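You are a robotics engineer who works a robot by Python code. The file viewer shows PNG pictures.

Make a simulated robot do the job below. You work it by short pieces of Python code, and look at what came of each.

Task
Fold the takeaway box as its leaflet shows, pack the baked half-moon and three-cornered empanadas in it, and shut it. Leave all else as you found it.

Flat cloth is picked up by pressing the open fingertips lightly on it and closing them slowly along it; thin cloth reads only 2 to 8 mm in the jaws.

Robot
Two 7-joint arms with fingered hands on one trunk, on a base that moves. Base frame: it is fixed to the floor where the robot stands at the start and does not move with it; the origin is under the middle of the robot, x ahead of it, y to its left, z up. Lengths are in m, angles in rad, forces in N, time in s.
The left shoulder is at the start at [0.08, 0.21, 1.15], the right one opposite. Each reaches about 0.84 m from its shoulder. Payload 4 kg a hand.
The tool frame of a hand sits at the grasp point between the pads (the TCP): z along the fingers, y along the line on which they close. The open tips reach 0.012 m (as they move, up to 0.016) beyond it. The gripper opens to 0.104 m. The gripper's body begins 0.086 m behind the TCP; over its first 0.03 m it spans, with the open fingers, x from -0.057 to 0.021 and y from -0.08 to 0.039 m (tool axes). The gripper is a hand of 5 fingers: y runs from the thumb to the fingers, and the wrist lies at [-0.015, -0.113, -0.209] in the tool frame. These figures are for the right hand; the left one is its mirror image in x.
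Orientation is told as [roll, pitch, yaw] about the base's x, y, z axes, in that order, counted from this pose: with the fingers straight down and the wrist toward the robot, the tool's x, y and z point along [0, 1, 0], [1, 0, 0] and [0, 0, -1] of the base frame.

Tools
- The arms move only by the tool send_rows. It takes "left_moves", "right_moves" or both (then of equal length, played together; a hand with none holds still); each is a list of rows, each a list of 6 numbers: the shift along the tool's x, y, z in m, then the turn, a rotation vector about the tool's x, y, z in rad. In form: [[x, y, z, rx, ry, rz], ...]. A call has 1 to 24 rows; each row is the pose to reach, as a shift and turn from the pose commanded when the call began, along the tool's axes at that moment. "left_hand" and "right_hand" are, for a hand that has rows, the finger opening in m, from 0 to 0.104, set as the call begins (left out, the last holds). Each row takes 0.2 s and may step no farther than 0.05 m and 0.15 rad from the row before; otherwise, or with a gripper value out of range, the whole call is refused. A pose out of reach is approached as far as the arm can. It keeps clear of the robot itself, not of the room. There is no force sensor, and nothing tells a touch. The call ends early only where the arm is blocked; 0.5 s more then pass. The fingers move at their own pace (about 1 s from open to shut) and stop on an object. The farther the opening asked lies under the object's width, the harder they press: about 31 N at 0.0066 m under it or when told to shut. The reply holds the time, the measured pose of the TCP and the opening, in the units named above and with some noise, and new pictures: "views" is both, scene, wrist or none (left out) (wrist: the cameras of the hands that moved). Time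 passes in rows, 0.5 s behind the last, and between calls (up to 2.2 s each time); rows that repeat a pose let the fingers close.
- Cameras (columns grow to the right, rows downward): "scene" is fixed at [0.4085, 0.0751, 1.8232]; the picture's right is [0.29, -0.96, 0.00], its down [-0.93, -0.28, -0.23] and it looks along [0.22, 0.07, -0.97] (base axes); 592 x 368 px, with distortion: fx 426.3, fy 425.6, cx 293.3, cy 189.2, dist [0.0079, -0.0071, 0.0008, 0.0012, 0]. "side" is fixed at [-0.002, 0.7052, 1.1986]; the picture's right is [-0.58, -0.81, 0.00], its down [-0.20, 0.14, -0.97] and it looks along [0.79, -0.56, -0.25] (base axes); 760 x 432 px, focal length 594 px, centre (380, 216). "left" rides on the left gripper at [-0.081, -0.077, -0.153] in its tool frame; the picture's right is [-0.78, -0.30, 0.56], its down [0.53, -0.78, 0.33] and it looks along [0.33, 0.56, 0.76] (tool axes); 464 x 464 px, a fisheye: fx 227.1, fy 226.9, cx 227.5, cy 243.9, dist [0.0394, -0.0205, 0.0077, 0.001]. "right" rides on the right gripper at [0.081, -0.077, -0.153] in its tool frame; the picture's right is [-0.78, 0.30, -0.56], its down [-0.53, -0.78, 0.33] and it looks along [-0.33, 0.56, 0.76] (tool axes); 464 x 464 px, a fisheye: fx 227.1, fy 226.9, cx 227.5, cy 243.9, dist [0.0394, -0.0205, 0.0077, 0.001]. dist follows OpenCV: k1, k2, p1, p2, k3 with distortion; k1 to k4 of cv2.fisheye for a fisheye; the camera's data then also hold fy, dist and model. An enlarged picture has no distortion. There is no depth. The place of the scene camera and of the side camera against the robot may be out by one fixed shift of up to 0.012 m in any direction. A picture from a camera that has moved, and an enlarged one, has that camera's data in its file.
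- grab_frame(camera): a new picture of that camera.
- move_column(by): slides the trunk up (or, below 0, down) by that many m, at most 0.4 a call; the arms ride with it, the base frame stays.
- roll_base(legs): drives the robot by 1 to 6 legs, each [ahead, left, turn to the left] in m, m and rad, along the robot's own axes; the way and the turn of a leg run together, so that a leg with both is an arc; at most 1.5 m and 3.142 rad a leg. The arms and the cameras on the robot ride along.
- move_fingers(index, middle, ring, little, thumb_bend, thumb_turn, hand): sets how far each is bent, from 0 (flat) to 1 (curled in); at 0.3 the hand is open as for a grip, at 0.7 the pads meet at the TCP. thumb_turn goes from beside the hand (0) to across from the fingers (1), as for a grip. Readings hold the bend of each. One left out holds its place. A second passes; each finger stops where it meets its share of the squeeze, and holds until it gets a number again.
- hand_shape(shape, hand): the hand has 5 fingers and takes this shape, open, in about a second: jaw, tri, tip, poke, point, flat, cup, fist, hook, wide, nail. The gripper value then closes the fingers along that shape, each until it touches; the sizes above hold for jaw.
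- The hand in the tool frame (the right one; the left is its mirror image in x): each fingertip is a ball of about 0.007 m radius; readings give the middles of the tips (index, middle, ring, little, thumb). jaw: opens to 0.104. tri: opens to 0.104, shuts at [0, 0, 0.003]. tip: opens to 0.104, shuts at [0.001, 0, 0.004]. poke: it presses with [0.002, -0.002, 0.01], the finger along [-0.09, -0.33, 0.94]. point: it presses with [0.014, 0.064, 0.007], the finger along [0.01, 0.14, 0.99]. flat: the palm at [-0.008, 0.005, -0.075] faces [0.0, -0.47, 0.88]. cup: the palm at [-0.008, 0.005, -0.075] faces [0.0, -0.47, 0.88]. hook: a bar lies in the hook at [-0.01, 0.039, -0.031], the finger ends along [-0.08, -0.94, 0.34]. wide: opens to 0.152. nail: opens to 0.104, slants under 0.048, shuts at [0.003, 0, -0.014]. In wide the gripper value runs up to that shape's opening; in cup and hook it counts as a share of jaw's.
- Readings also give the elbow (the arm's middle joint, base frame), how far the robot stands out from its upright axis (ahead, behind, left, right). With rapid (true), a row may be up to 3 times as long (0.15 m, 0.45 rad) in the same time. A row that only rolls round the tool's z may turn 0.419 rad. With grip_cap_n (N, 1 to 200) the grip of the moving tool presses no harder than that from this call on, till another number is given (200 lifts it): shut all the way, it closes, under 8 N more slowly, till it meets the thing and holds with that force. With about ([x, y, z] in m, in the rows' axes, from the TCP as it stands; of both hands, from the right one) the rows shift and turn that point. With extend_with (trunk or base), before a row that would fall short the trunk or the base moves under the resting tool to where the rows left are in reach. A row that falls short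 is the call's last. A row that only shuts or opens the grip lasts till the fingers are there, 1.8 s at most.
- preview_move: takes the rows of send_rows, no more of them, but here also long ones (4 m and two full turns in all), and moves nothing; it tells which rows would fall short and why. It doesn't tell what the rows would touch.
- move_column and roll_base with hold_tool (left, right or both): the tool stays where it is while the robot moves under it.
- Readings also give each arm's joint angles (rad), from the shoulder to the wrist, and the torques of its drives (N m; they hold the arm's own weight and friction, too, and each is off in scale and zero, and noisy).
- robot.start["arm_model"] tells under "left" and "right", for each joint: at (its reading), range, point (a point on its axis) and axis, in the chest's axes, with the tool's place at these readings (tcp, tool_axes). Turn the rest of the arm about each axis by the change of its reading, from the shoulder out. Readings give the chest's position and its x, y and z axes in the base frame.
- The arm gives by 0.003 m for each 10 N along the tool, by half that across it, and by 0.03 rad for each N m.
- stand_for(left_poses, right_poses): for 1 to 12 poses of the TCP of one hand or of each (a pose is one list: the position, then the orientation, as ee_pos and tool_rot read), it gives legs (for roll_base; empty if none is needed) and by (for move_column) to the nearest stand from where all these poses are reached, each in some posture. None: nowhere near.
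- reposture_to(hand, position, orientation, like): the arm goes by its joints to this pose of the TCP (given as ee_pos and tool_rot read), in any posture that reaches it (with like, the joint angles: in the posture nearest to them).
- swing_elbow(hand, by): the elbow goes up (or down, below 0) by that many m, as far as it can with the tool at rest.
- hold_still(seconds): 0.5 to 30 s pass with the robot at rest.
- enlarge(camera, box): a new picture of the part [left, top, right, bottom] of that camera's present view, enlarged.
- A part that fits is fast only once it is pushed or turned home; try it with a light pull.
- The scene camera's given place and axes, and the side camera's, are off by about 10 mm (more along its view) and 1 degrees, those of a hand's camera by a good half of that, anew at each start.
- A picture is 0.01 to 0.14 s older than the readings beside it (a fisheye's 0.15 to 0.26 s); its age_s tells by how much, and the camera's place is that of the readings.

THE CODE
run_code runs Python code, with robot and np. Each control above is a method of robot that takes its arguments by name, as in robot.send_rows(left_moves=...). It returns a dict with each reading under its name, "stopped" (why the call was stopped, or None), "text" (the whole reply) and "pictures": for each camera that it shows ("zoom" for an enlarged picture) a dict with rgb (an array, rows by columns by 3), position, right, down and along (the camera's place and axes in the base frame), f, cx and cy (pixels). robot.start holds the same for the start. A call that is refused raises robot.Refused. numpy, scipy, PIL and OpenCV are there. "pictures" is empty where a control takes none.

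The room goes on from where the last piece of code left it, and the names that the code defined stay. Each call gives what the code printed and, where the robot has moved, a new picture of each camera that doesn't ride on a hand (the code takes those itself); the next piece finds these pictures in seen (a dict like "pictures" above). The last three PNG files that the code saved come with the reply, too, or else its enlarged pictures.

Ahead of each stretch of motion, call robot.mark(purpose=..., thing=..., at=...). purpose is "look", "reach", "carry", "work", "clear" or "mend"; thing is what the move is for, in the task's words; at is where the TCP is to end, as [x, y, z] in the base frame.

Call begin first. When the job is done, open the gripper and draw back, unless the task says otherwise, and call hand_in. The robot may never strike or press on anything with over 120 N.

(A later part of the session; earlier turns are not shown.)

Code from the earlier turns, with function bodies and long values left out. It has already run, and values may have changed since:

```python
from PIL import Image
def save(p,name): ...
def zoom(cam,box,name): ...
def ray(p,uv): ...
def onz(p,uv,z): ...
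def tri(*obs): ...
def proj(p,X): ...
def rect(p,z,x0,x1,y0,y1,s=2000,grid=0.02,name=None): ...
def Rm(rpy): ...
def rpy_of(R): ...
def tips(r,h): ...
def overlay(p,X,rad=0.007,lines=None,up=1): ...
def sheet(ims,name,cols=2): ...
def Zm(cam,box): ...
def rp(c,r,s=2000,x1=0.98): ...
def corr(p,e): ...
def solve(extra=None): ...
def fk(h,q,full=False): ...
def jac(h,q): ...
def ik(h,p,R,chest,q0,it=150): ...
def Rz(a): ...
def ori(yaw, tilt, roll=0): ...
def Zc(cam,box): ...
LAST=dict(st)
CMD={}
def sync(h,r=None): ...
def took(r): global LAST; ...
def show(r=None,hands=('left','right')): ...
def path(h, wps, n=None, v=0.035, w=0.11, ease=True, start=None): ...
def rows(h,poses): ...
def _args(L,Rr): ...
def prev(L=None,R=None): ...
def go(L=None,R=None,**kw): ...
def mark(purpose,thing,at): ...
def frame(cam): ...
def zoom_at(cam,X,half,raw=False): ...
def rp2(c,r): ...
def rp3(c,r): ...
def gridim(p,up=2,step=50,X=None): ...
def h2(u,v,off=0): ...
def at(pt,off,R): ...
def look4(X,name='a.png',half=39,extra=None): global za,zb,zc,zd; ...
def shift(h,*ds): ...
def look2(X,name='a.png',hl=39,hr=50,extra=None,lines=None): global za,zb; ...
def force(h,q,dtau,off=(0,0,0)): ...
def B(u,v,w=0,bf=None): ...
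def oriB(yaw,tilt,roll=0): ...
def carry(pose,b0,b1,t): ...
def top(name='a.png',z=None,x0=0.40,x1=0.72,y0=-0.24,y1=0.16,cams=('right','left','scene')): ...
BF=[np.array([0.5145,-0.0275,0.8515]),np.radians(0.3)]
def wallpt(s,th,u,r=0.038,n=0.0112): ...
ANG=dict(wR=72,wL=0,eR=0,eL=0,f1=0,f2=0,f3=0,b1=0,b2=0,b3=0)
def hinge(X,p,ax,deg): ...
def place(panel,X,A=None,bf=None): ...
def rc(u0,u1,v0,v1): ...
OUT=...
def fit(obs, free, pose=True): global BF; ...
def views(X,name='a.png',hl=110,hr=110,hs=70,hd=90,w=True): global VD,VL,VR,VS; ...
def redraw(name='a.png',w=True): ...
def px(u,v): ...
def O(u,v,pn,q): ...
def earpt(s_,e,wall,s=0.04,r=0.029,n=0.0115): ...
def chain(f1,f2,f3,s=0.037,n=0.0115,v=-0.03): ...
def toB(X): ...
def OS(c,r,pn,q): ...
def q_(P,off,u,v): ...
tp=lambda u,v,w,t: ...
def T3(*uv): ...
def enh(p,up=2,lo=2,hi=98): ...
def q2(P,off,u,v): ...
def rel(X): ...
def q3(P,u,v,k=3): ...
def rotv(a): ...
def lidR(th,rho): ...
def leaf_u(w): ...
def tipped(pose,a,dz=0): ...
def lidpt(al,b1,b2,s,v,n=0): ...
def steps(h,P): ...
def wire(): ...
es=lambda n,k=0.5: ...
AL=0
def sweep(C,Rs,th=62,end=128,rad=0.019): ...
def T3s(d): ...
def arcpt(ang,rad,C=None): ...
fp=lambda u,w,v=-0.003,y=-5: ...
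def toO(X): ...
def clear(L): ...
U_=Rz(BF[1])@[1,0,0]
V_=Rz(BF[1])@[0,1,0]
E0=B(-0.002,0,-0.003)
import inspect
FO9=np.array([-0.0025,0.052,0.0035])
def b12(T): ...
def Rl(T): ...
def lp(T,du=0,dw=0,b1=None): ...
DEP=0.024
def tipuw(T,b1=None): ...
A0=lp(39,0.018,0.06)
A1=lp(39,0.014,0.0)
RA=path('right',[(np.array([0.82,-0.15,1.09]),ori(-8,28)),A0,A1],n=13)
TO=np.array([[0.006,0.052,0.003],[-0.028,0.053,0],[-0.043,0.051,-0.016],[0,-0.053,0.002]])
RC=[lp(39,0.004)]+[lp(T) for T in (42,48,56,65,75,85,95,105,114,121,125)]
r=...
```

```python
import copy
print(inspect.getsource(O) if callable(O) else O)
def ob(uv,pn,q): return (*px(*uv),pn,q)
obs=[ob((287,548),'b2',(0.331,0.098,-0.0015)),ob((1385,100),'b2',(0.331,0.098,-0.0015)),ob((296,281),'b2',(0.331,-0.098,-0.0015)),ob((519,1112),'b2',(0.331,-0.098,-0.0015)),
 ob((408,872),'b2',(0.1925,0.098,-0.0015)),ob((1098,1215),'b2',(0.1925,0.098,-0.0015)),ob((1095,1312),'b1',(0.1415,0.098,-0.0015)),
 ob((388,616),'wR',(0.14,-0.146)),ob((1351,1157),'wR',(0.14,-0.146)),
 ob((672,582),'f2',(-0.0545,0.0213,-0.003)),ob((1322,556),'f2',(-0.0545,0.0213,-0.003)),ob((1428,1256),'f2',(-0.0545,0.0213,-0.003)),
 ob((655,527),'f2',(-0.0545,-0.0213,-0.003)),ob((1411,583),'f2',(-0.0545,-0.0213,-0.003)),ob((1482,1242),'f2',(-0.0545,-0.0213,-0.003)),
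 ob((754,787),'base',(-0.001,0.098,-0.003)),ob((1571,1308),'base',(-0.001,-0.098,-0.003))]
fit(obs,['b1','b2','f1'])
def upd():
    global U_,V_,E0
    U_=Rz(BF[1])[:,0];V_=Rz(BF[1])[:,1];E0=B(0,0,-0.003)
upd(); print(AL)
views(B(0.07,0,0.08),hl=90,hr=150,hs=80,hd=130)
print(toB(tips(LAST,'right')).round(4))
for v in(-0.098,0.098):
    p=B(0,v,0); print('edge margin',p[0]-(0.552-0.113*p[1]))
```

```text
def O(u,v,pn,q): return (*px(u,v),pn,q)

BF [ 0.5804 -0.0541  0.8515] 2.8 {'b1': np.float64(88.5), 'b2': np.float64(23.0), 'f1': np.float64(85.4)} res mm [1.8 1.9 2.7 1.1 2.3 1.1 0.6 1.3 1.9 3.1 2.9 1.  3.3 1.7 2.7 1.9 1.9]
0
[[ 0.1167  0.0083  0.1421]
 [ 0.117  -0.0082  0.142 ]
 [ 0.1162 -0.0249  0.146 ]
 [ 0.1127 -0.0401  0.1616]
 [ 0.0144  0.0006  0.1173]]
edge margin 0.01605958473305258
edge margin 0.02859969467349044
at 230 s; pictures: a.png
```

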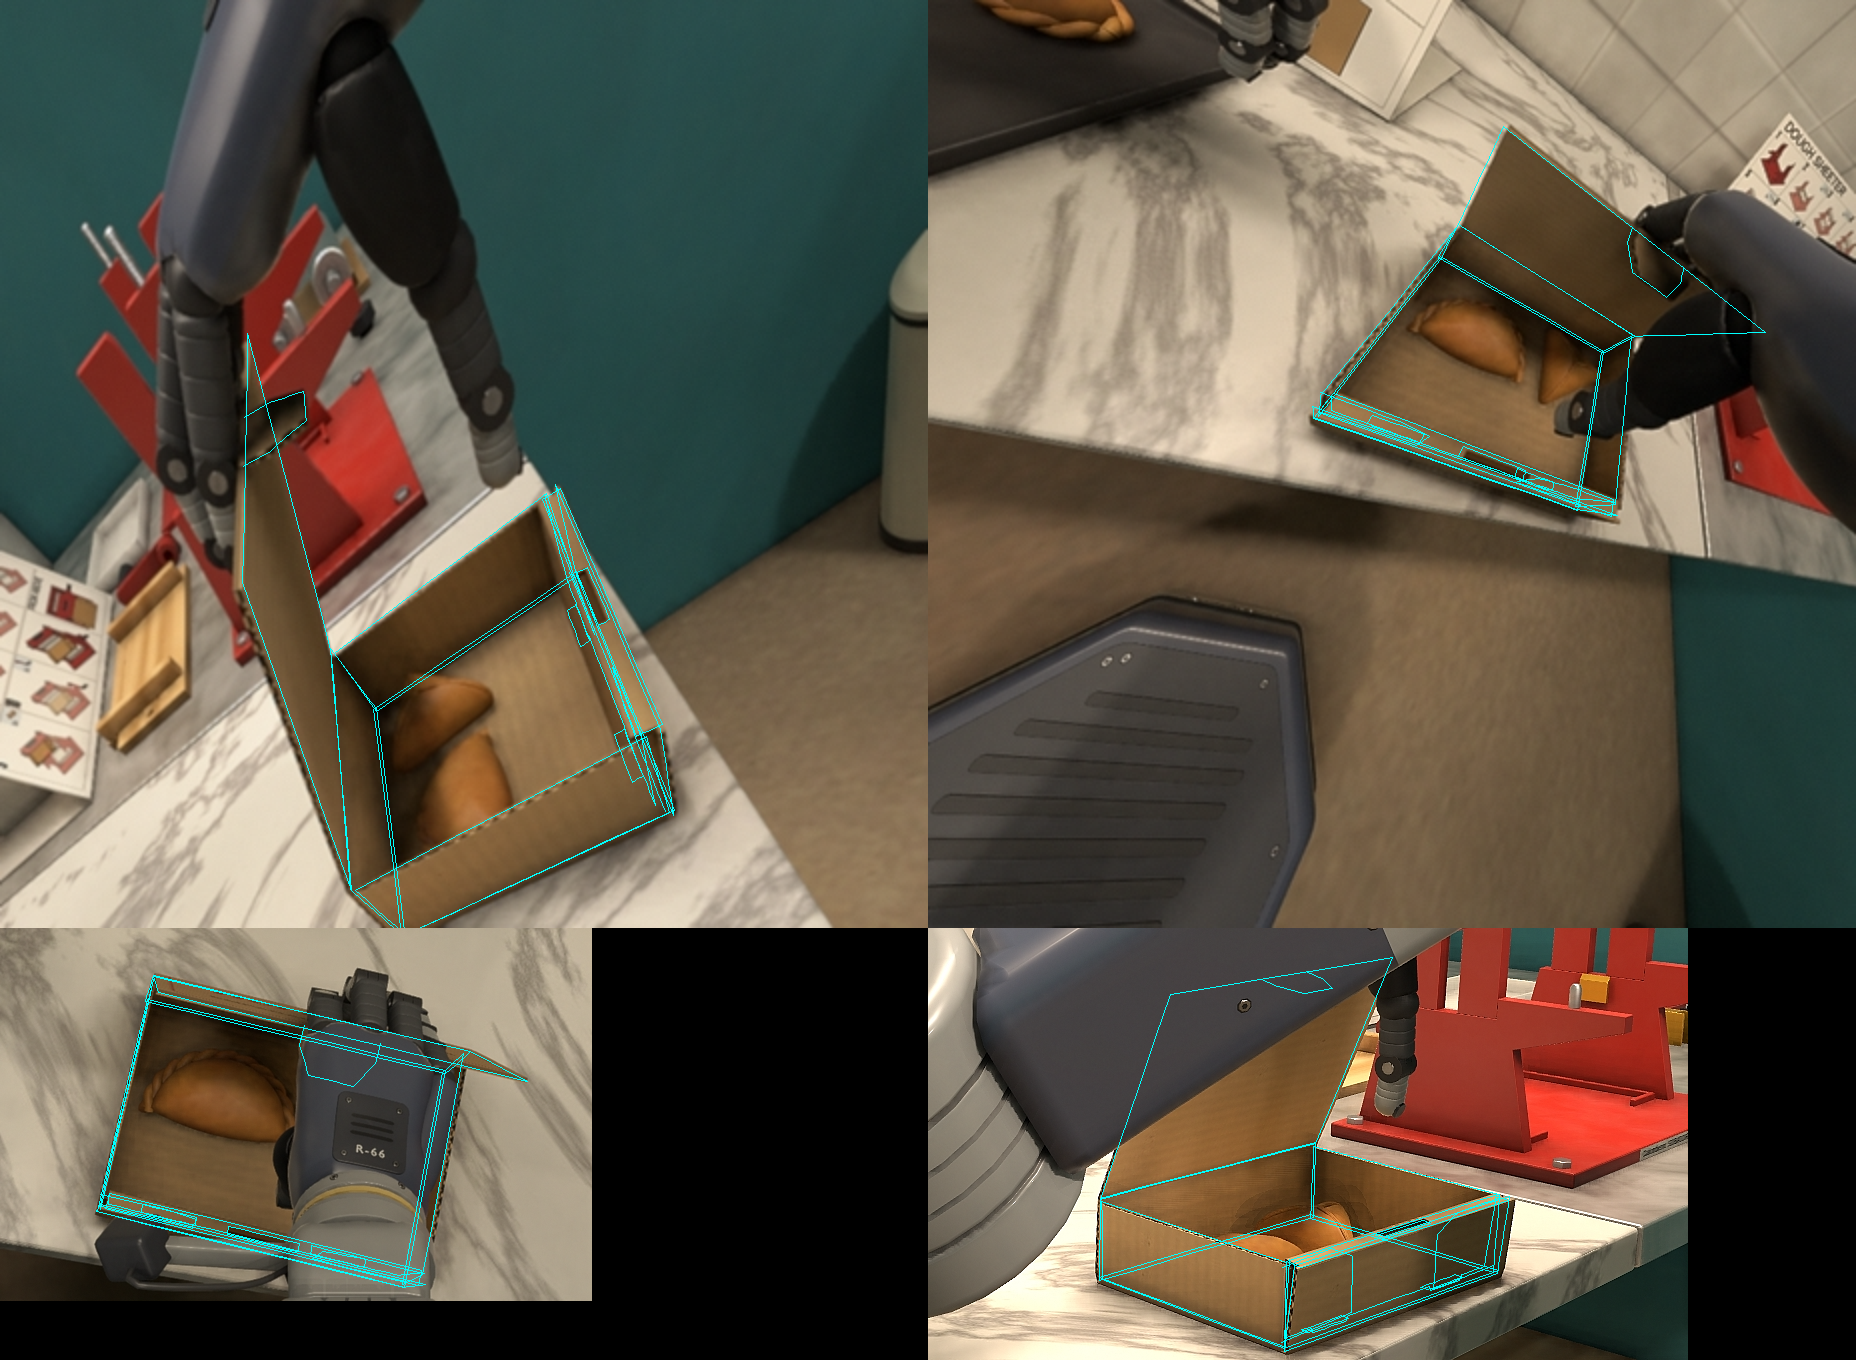

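```python
def tq(T,d,n=0.0095,b1=89):
    C=np.array([0.1415,-0.0015])+0.051*np.array([np.cos(np.radians(b1)),np.sin(np.radians(b1))])
    t=np.radians(T); return C+d*np.array([np.cos(t),np.sin(t)])+n*np.array([np.sin(t),-np.cos(t)])
def Rl(T): return oriB(0.4,np.interp(T,[111.5,160],[13.8,20]))
def lq(T,d,du=0,dw=0,n=0.0095):
    q=tq(T,d,n); return at(B(q[0]+du,-0.001,q[1]+dw),FO9,Rl(T))
print(toB(CMD['right'][0]+CMD['right'][1]@FO9), tq(111.5,0.095))
Ts=[115,120,127,135,143,151,158,163,165]
ds=np.interp(Ts,[111.5,125,140,170],[0.095,0.089,0.085,0.0815])
RC=[lq(T,d,n=np.interp(T,[111,160],[0.0095,0.0088])) for T,d in zip(Ts,ds)]
for p,R in RC: print(toB(p+TO@R.T).round(3).tolist())
print(steps('right',RC)); r=prev(None,RC+[lq(180,0.08)])
if 'every row is in reach' in r['text']:
    mark('work','takeaway box lid',RC[-1][0])
    r=go(None,RC); show(hands=('right',)); print(toB(tips(LAST,'right')).round(4))
    ANG['b1'],ANG['b2']=89,76
    views(B(0.04,0,0.05),hl=70,hr=110,hs=80,hd=90)
```

```text
[ 0.1169 -0.001   0.1416] [0.1164 0.1414]
[[0.111, 0.007, 0.139], [0.112, -0.026, 0.142], [0.106, -0.042, 0.157], [0.009, 0.001, 0.114]]
[[0.105, 0.007, 0.134], [0.105, -0.026, 0.137], [0.099, -0.042, 0.152], [0.003, 0.001, 0.108]]
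[[0.096, 0.007, 0.126], [0.097, -0.026, 0.129], [0.091, -0.042, 0.144], [-0.005, 0.001, 0.099]]
[[0.088, 0.007, 0.117], [0.088, -0.026, 0.121], [0.082, -0.042, 0.135], [-0.013, 0.001, 0.088]]
[[0.08, 0.007, 0.108], [0.08, -0.027, 0.111], [0.074, -0.042, 0.126], [-0.02, 0.001, 0.077]]
[[0.073, 0.007, 0.098], [0.073, -0.027, 0.102], [0.067, -0.042, 0.116], [-0.026, 0.001, 0.065]]
[[0.069, 0.007, 0.089], [0.069, -0.027, 0.092], [0.062, -0.042, 0.107], [-0.031, 0.001, 0.055]]
[[0.066, 0.007, 0.082], [0.066, -0.027, 0.086], [0.059, -0.042, 0.1], [-0.033, 0.001, 0.047]]
[[0.065, 0.007, 0.08], [0.065, -0.027, 0.083], [0.058, -0.042, 0.097], [-0.034, 0.001, 0.045]]
(np.float64(0.013), 0.018)
every row is in reach
right fingertips at the last pose, as now bent (base frame): [[0.642, -0.042, 0.91], [0.643, -0.059, 0.91], [0.643, -0.076, 0.914], [0.638, -0.092, 0.929], [0.544, -0.055, 0.875]]
right pos [ 0.5955 -0.0513  0.9158] dev mm [-0.2  0.9 -0.4] drot [-0.006 -0.002 -0.002] w 0.0899 jaw
   q [-0.696, -0.122, 0.019, 2.082, 2.567, 1.133, -2.503] tau [0.15, 2.45, 0.31, 5.03, -0.51, -0.48, -0.13] elbow [0.2069, -0.2448, 0.9433]
   tips [[0.0064, 0.0512, 0.0038], [-0.0113, 0.0516, 0.0036], [-0.0278, 0.0521, 0.0001], [-0.044, 0.0522, -0.0167], [0.0001, -0.0528, 0.0032]] bend [0.36, 0.36, 0.35, 0.36, 0.36, 0.98]
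chest [0.1721, 0.0013, 1.2374] t 232.5
[[ 0.0645  0.0088  0.0783]
 [ 0.0649 -0.0089  0.0787]
 [ 0.0643 -0.0254  0.0823]
 [ 0.0587 -0.0415  0.0982]
 [-0.0333  0.0018  0.0431]]
at 233 s; pictures: scene, side, a.png
```

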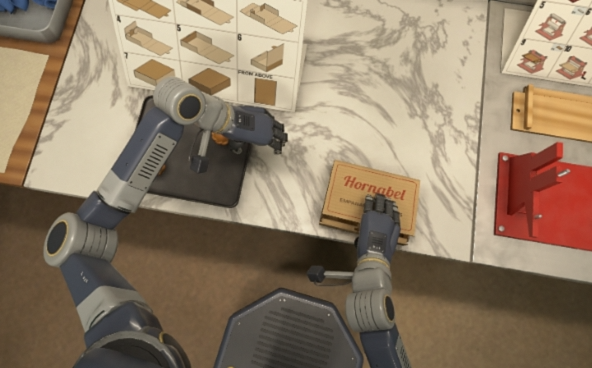

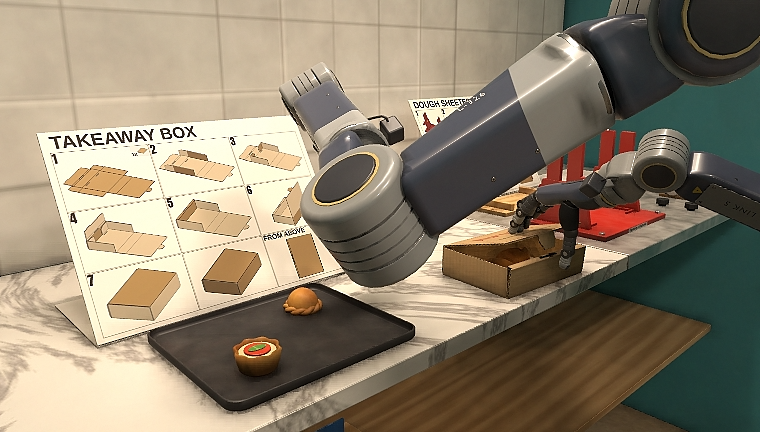

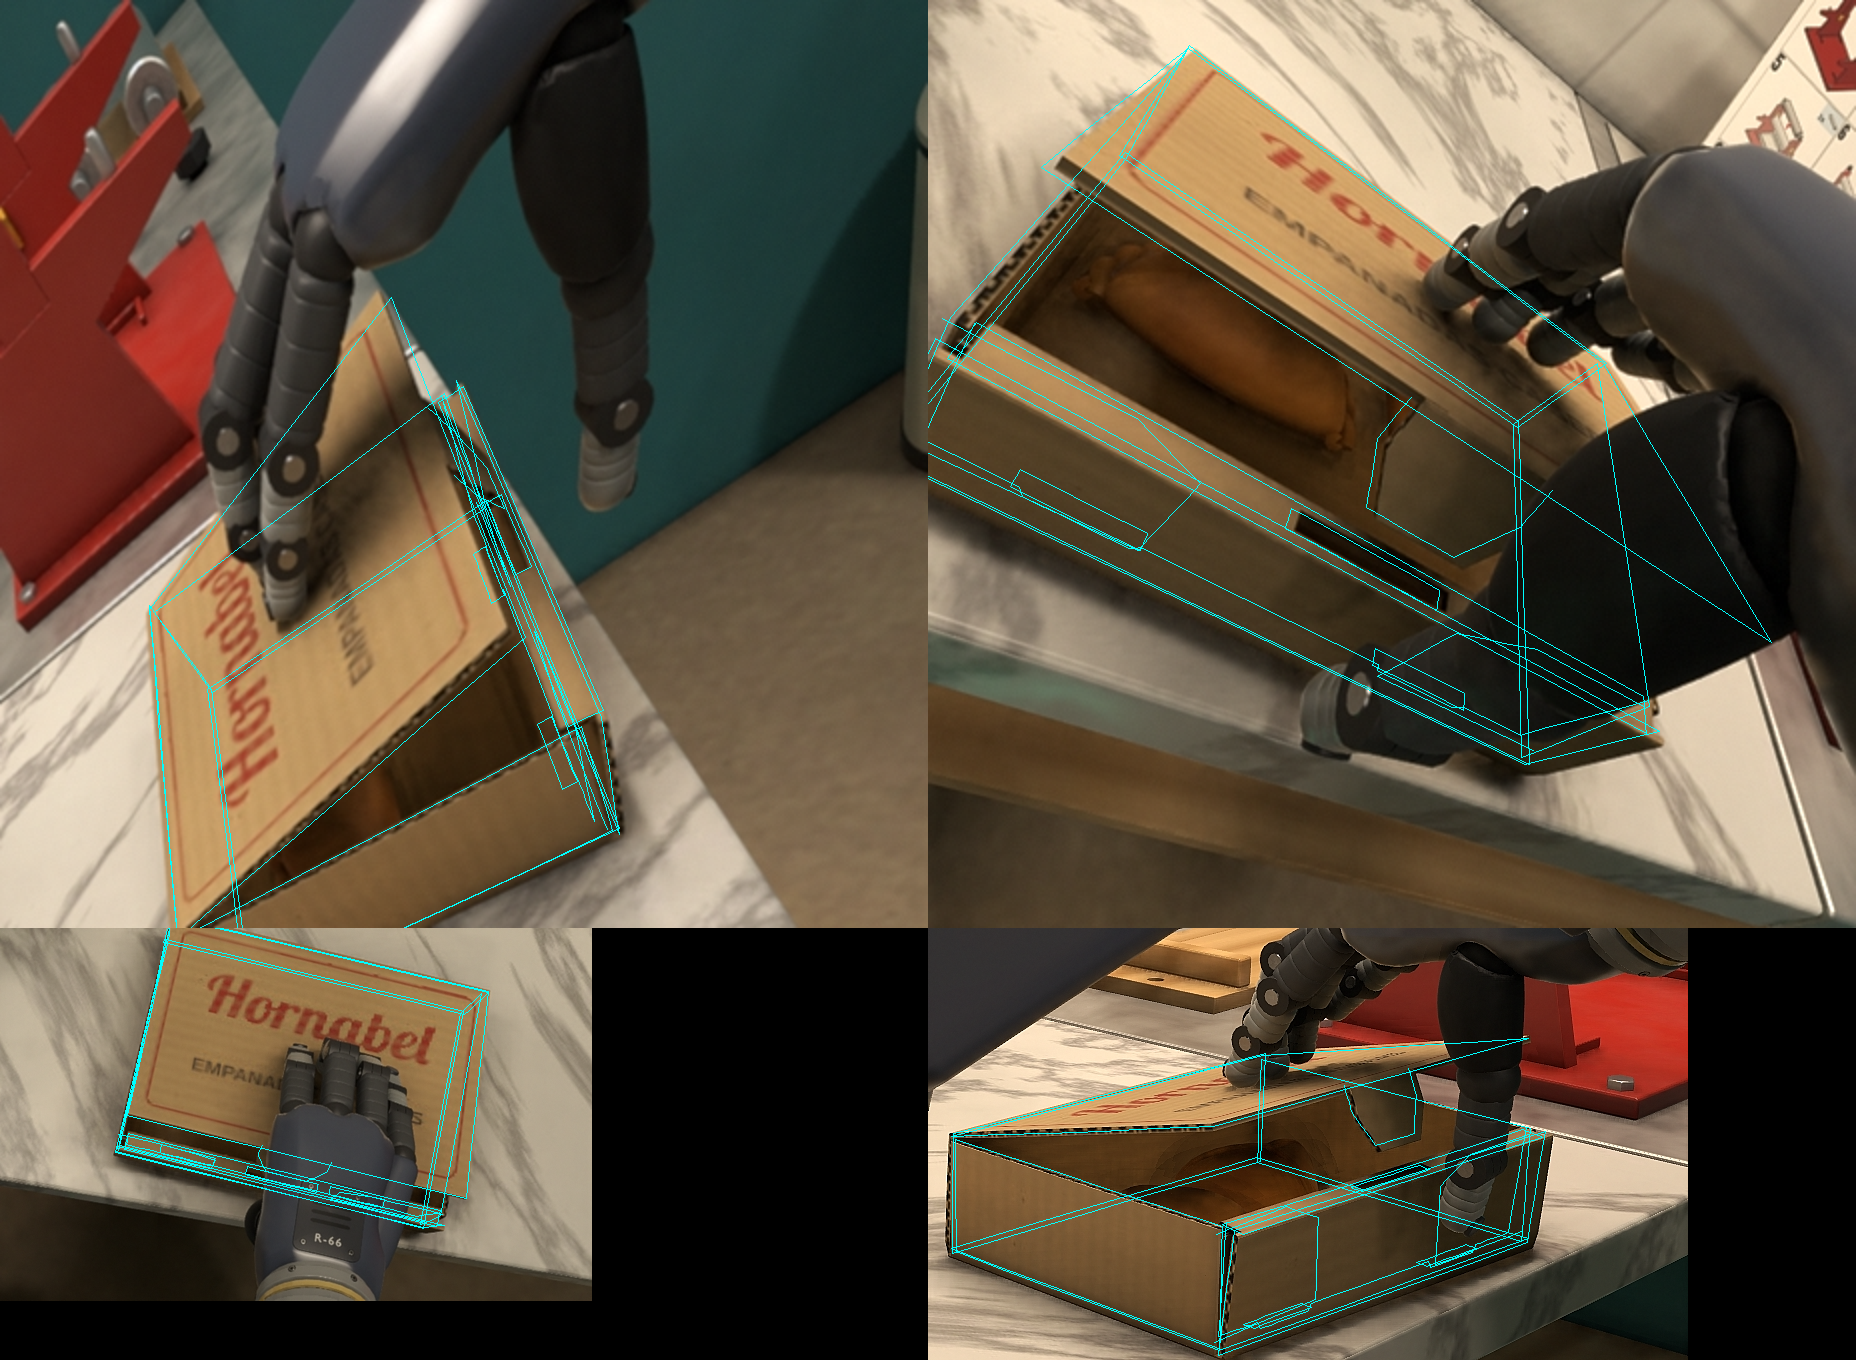

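```python
def close3(X,hl=22,hr=55,hd=26,name='b.png'):
    global CL,CR,CD
    CL=zoom_at('left',X,hl);CR=zoom_at('right',X,hr);CD=zoom_at('side',X,hd)
    S=Image.new('RGB',(1856,928+864))
    S.paste(overlay(CL,None,up=2),(0,0));S.paste(overlay(CR,None,up=2),(928,0))
    S.paste(ImageEnhance.Brightness(overlay(CD,None,up=2)).enhance(1.6),(0,928)); S.save(name)
def cp(u,v):
    if v<928: return (CL,((u+.5)/2-.5,(v+.5)/2-.5)) if u<928 else (CR,((u-928+.5)/2-.5,(v+.5)/2-.5))
    return (CD,((u+.5)/2-.5,(v-928+.5)/2-.5))
from PIL import ImageEnhance
close3(B(0.0,0,0.058),hl=26,hr=45,hd=30)
print(toB(place('b3',[(0.356,0.012,-0.0015),(0.356,-0.012,-0.0015)])))
```

```text
[[-0.0016  0.012   0.0625]
 [-0.0016 -0.012   0.0625]]
at 233 s; pictures: b.png
```

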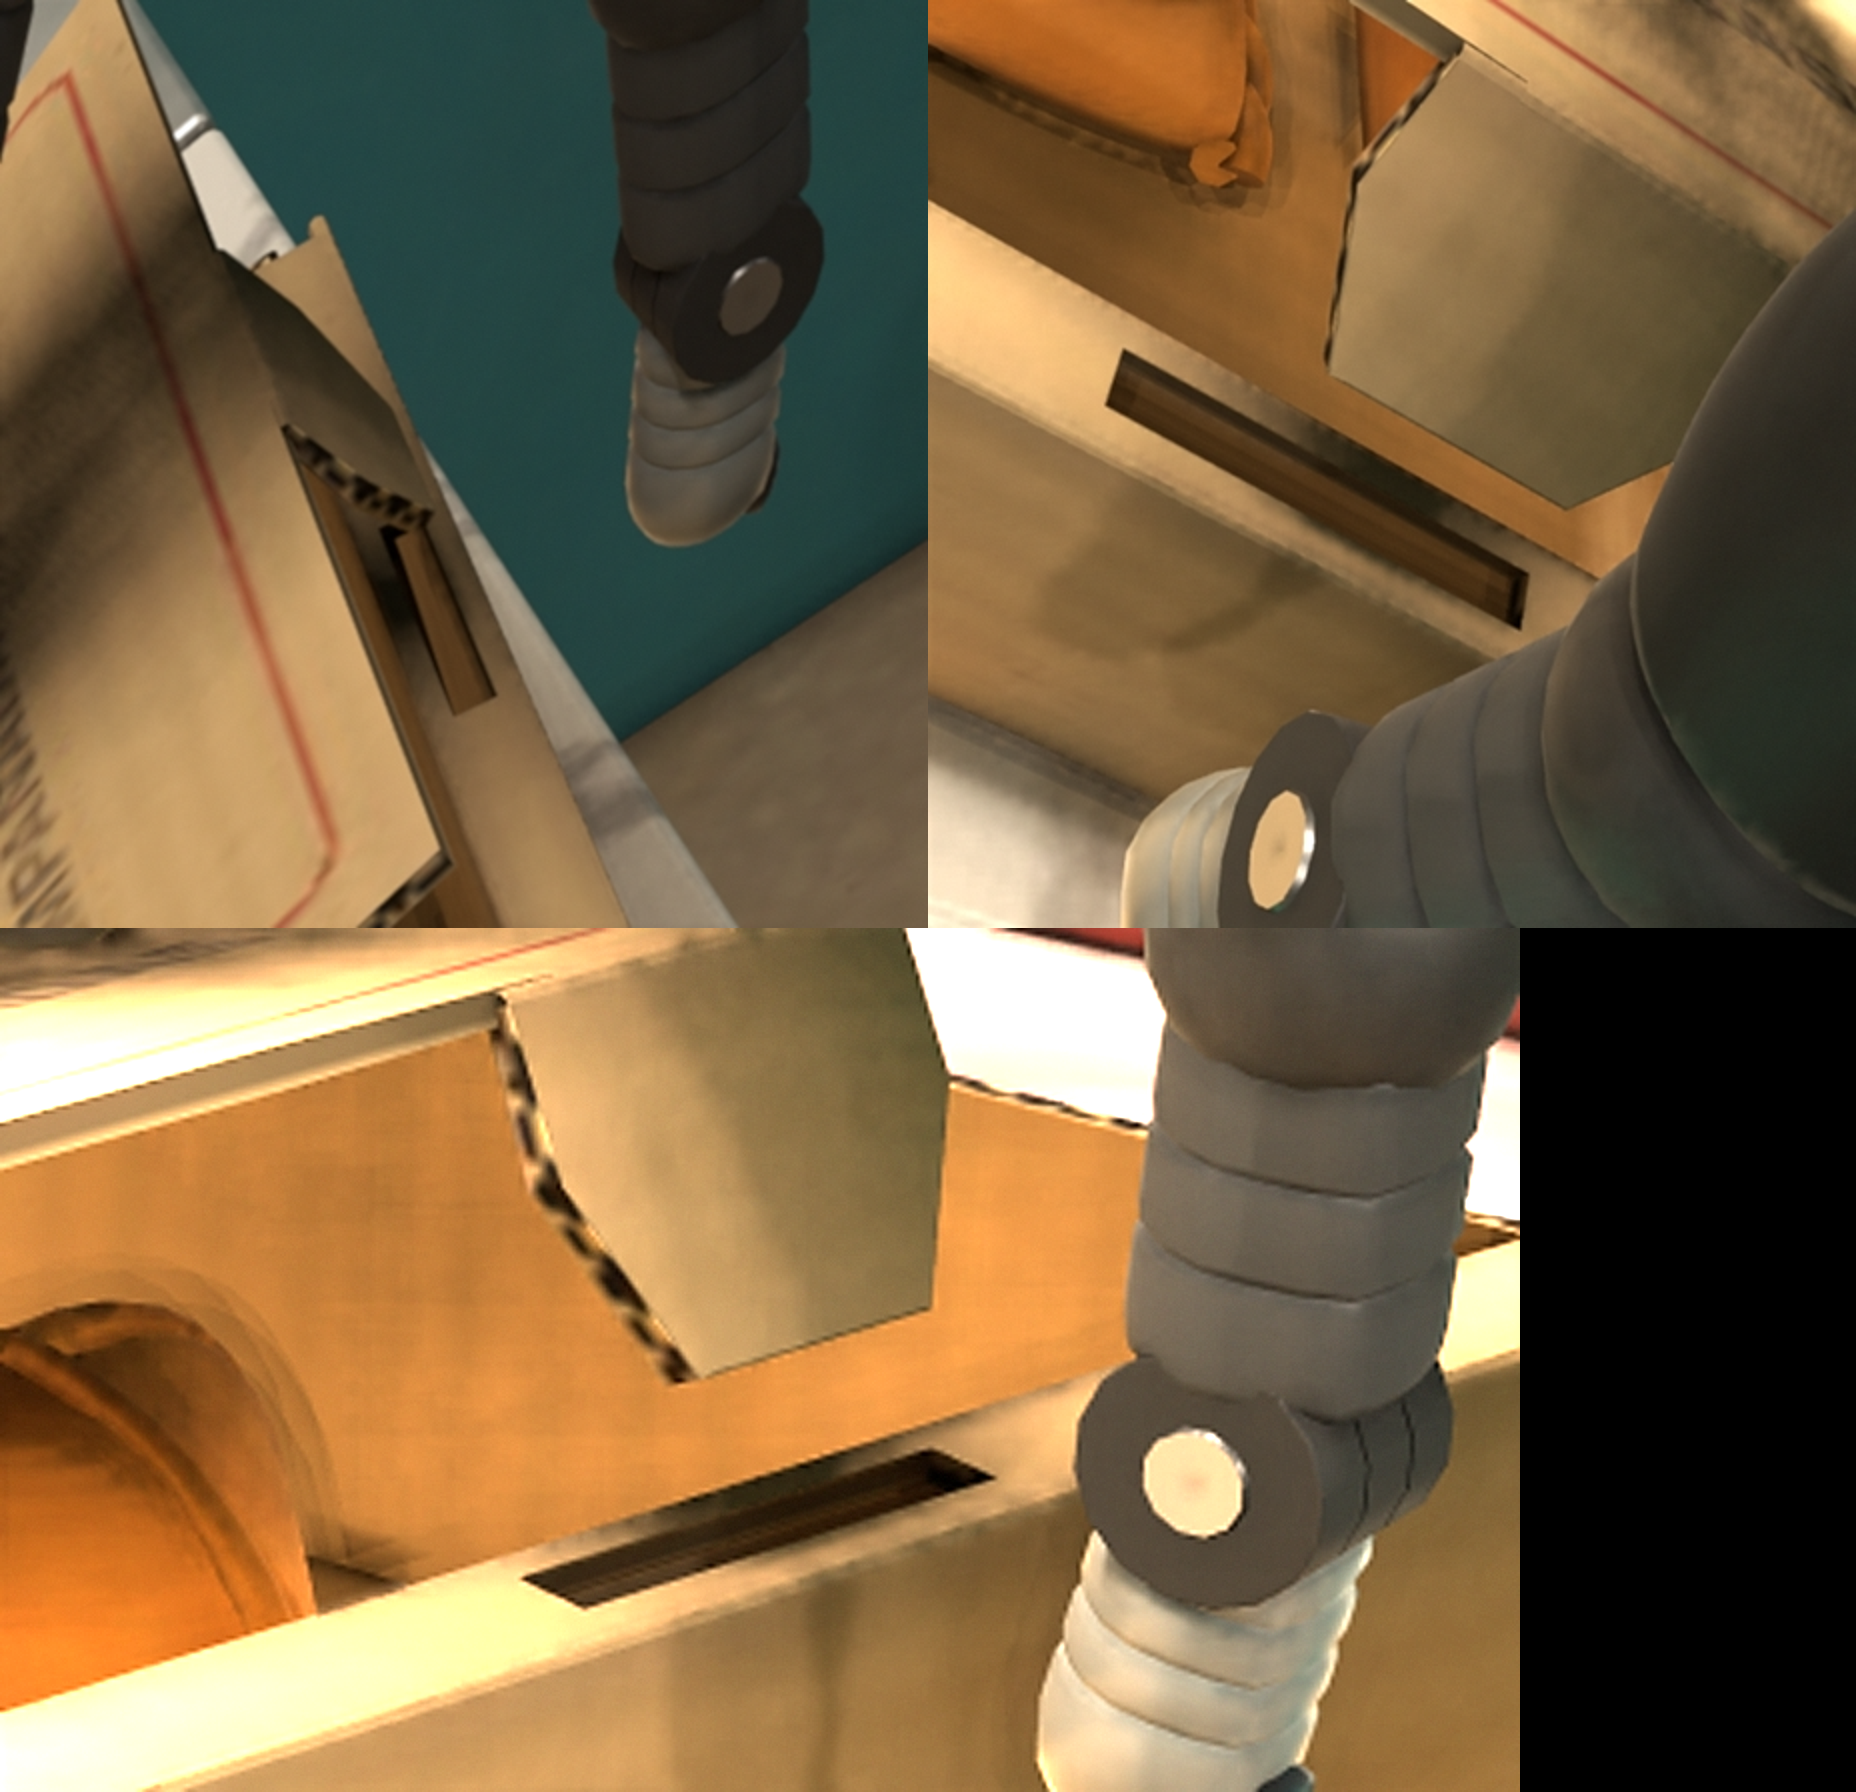

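```python
def C3(d):
    out={}
    for nm,uv in d.items():
        X=tri(*[cp(*q) for q in uv]); out[nm]=toB(X[0]); print(nm,(out[nm]*1e3).round(1),np.round(X[1],4))
    return out
o=C3({'tipL outer':[(434,516),(1334,376),(703,1378)],'tipL inner':[(415,526),(1324,360),(673,1384)],'tipR outer':[(393,407),(1567,510),(931,1307)],
'slot L front':[(496,695),(1105,404),(585,1608)],'slot L back':[(455,715),(1124,348),(522,1579)],'slot R front':[(425,519),(1521,630),(996,1476)],'slot R back':[(384,531),(1529,573),(931,1448)],
'root L outer':[(287,425),(1462,45),(505,997)]})
```

```text
tipL outer [-1.   7.9 60.4] [0.0013 0.0005 0.0014]
tipL inner [ 1.1  8.  59.8] [0.0021 0.0006 0.0017]
tipR outer [ -1.3 -15.7  60.8] [0.0014 0.0005 0.0016]
slot L front [-1.3 19.5 45.5] [0.0008 0.0004 0.0006]
slot L back [ 3.7 19.4 46.2] [0.0008 0.0004 0.0005]
slot R front [ -1.6 -23.2  45.1] [0.0021 0.0011 0.0011]
slot R back [  3.4 -23.2  46.2] [0.0015 0.0008 0.0007]
root L outer [10.4 16.6 85.1] [0.0014 0.0009 0.0017]
at 233 s; pictures: none, as the robot has not moved
```

```python
def lq2(T,du,dv=0):
    p,R=lq(T,np.interp(T,[140,170,185],[0.085,0.0815,0.0812]),du=du,n=0.0088); return (p+dv*V_,R)
RC=[lq2(167,0.001,0.0005),lq2(169.6,0.002,0.001)]
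mark('work','takeaway box lid',RC[-1][0])
r=go(None,RC); show(hands=('right',)); print(toB(tips(LAST,'right')).round(4))
close3(B(0.0,0,0.053),hl=26,hr=45,hd=30)
```

```text
right pos [ 0.5946 -0.0495  0.9108] dev mm [-1.4  1.7  0.9] drot [-0.006 -0.002 -0.002] w 0.0886 jaw
   q [-0.696, -0.131, 0.017, 2.068, 2.559, 1.115, -2.485] tau [-0.2, 2.42, 0.12, 4.82, -0.6, -0.65, -0.08] elbow [0.2049, -0.2476, 0.942]
   tips [[0.0064, 0.0518, 0.0033], [-0.0108, 0.0515, 0.003], [-0.0278, 0.0521, 0.0001], [-0.044, 0.0522, -0.0167], [0.0001, -0.0528, 0.0032]] bend [0.35, 0.35, 0.35, 0.36, 0.36, 0.98]
chest [0.172, 0.0012, 1.2365] t 233.4
[[ 0.0641  0.0106  0.074 ]
 [ 0.0638 -0.0066  0.0743]
 [ 0.0635 -0.0235  0.0773]
 [ 0.0578 -0.0397  0.0932]
 [-0.0341  0.0036  0.0381]]
at 233 s; pictures: scene, side, b.png
```

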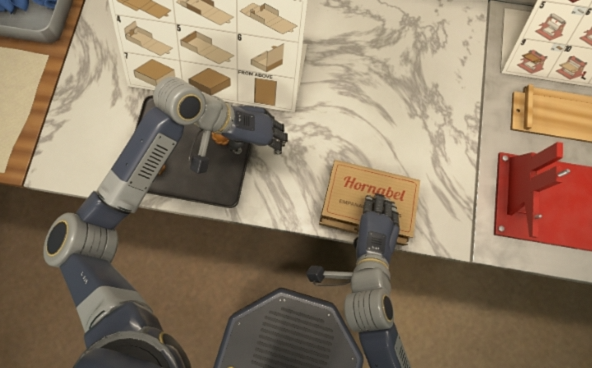

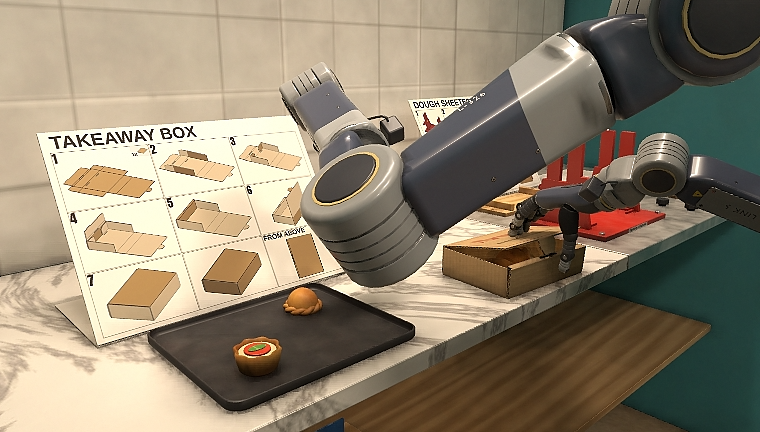

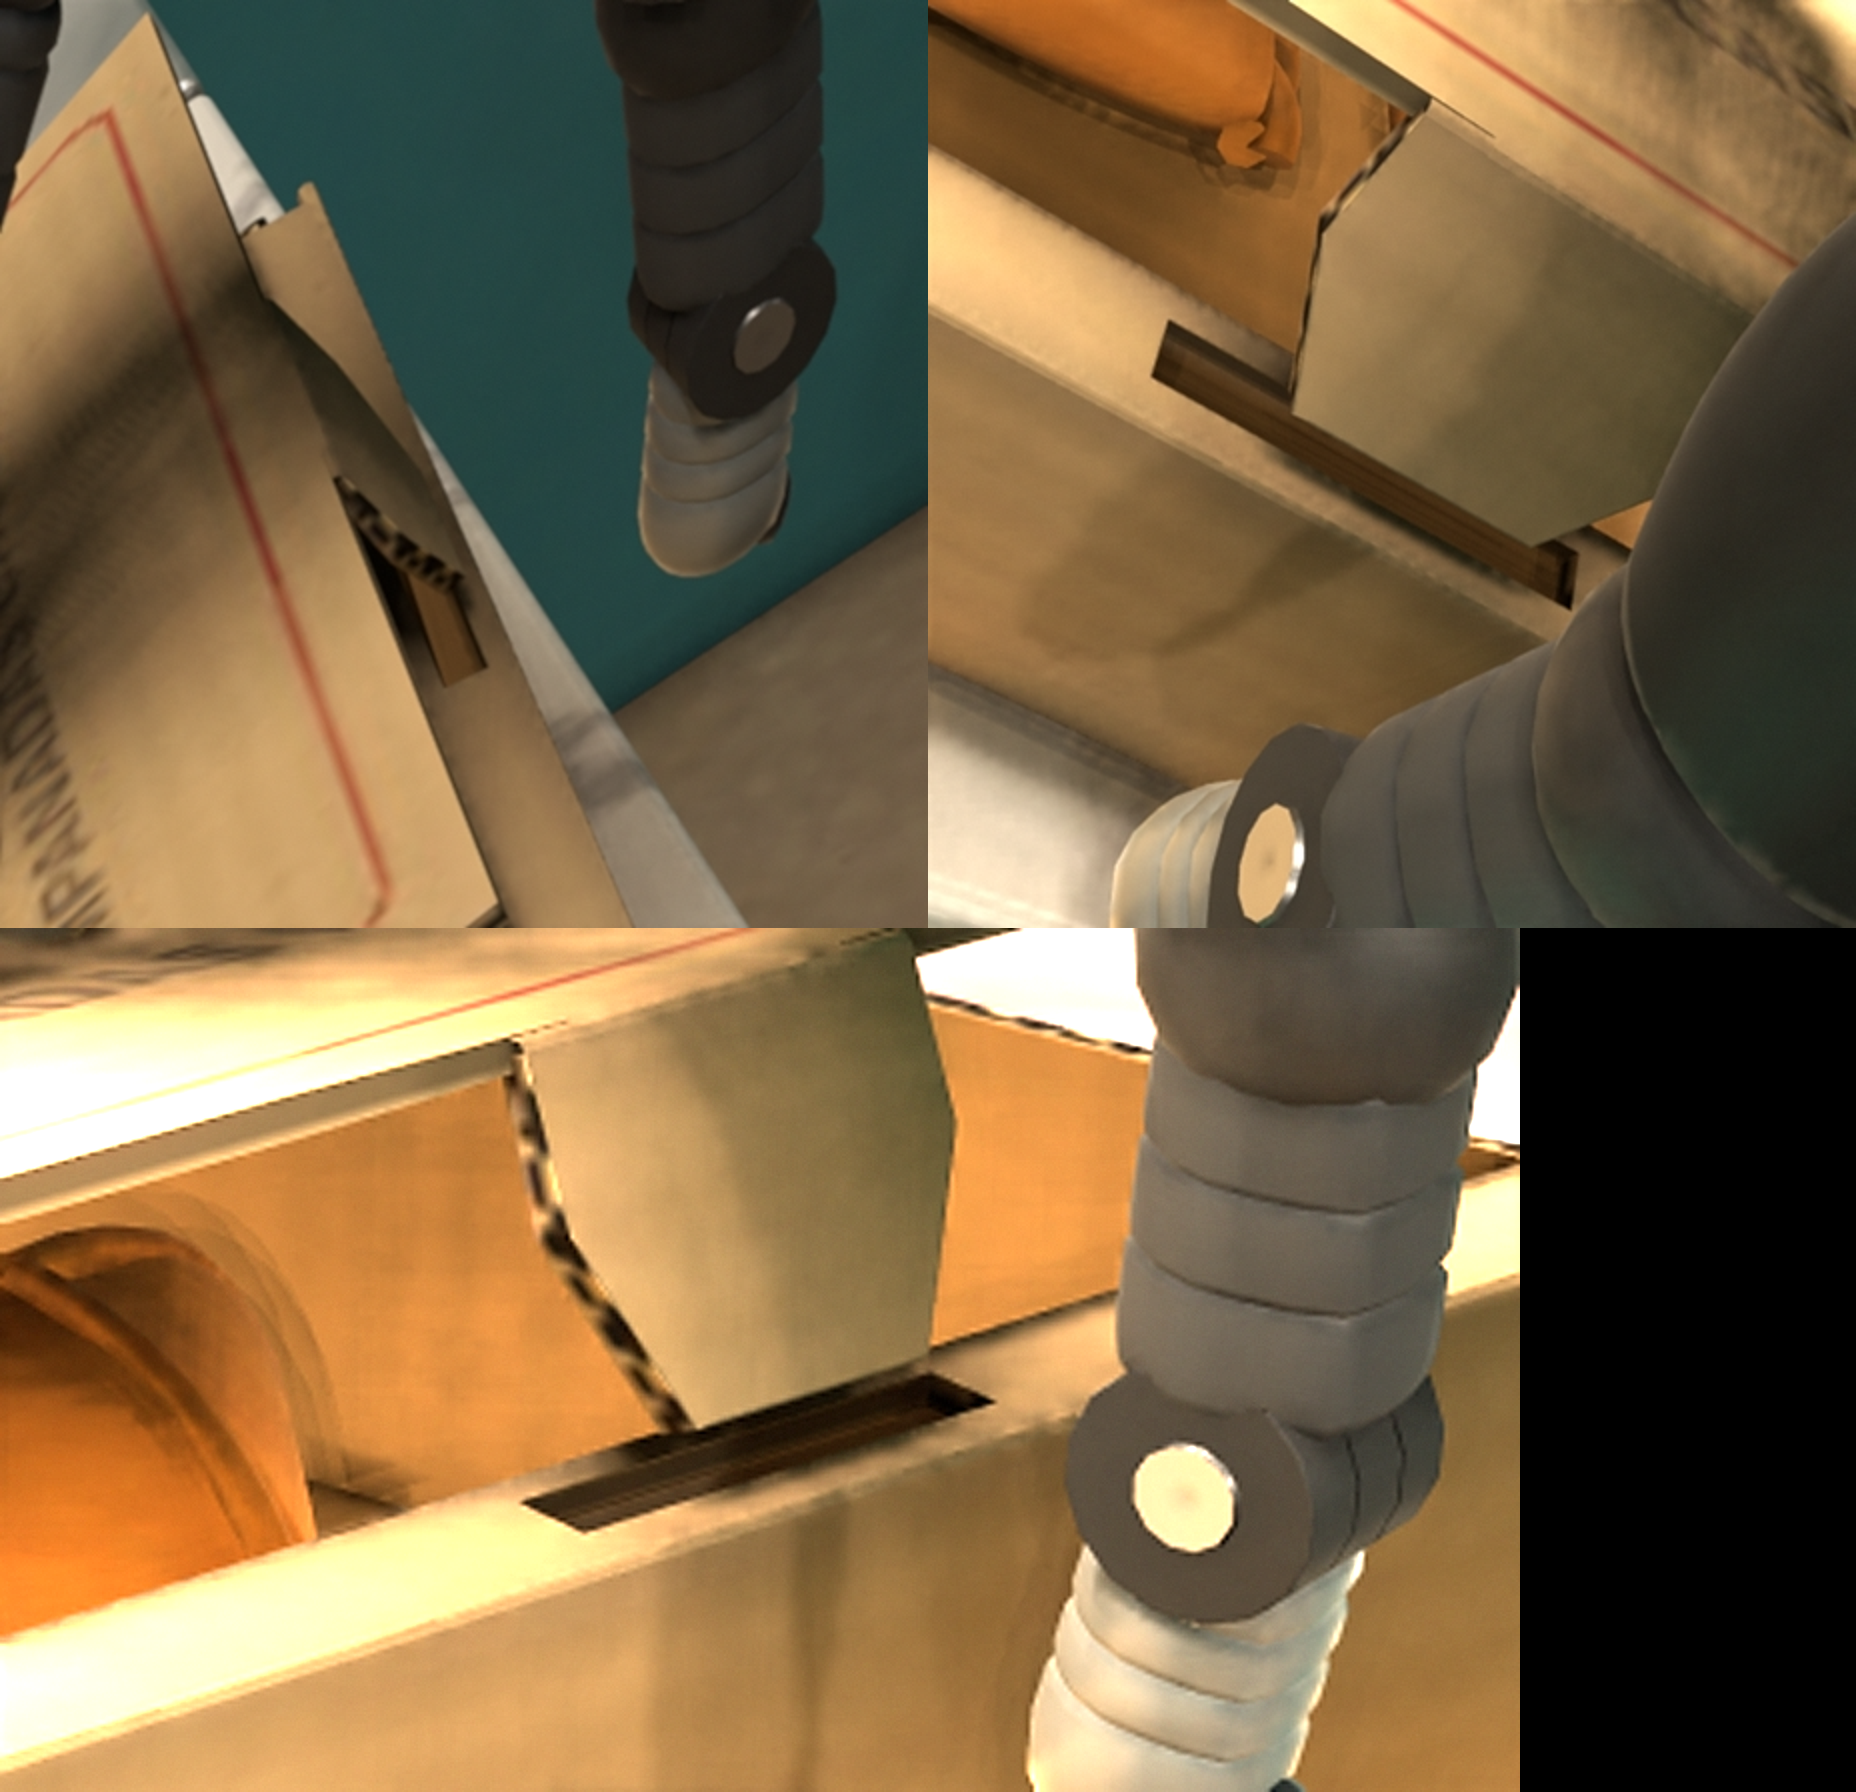

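```python
o=C3({'tipL outer':[(470,578),(1294,412),(700,1428)],'tipL inner':[(451,590),(1287,393),(670,1433)],'tipR outer':[(428,477),(1530,546),(928,1355)],
'slot L front':[(487,666),(1151,376),(585,1532)],'slot L back':[(446,686),(1169,319),(522,1503)],'slot R front':[(1571,609),(996,1401)],'slot R back':[(1578,552),(931,1373)],
'root L outer':[(337,478),(1430,99),(521,1044)]})
```

```text
tipL outer [-2.4  9.7 51.2] [0.0015 0.0014 0.0002]
tipL inner [-0.2  9.7 50.5] [0.0009 0.001  0.0001]
tipR outer [ -2.5 -14.1  51.1] [0.002  0.0017 0.0003]
slot L front [-1.  19.2 45.7] [0.0011 0.0009 0.0003]
slot L back [ 3.9 19.2 46.5] [0.0012 0.001  0.0002]
slot R front [  0.3 -25.9  45.2] [0. 0.]
slot R back [  5.5 -25.9  45.9] [0.0001 0.0001]
root L outer [ 7.7 17.7 76.2] [0.0011 0.0013 0.0003]
at 233 s; pictures: none, as the robot has not moved
```

```python
RC=[lq2(170.0,0.0045,0.001),lq2(170.5,0.0062,0.001)]
r=go(None,RC); show(hands=('right',)); print(toB(tips(LAST,'right')).round(4))
close3(B(0.0,0,0.053),hl=26,hr=45,hd=30)
```

```text
right pos [ 0.5991 -0.0505  0.91  ] dev mm [-0.8  0.5  1.4] drot [-0.006 -0.002 -0.002] w 0.0895 jaw
   q [-0.693, -0.124, 0.023, 2.056, 2.564, 1.108, -2.491] tau [-0.14, 2.72, 0.15, 5.22, -0.52, -0.54, -0.1] elbow [0.2054, -0.2453, 0.9407]
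   tips [[0.0064, 0.0518, 0.0033], [-0.0114, 0.0517, 0.0039], [-0.0278, 0.0521, 0.0001], [-0.044, 0.0522, -0.0167], [0.0001, -0.0528, 0.0032]] bend [0.36, 0.35, 0.35, 0.36, 0.36, 0.98]
chest [0.1722, 0.0012, 1.2365] t 234.2
[[ 0.0686  0.0094  0.0732]
 [ 0.0688 -0.0084  0.0727]
 [ 0.0679 -0.0248  0.0765]
 [ 0.0623 -0.0409  0.0924]
 [-0.0297  0.0024  0.0373]]
at 234 s; pictures: scene, side, b.png
```

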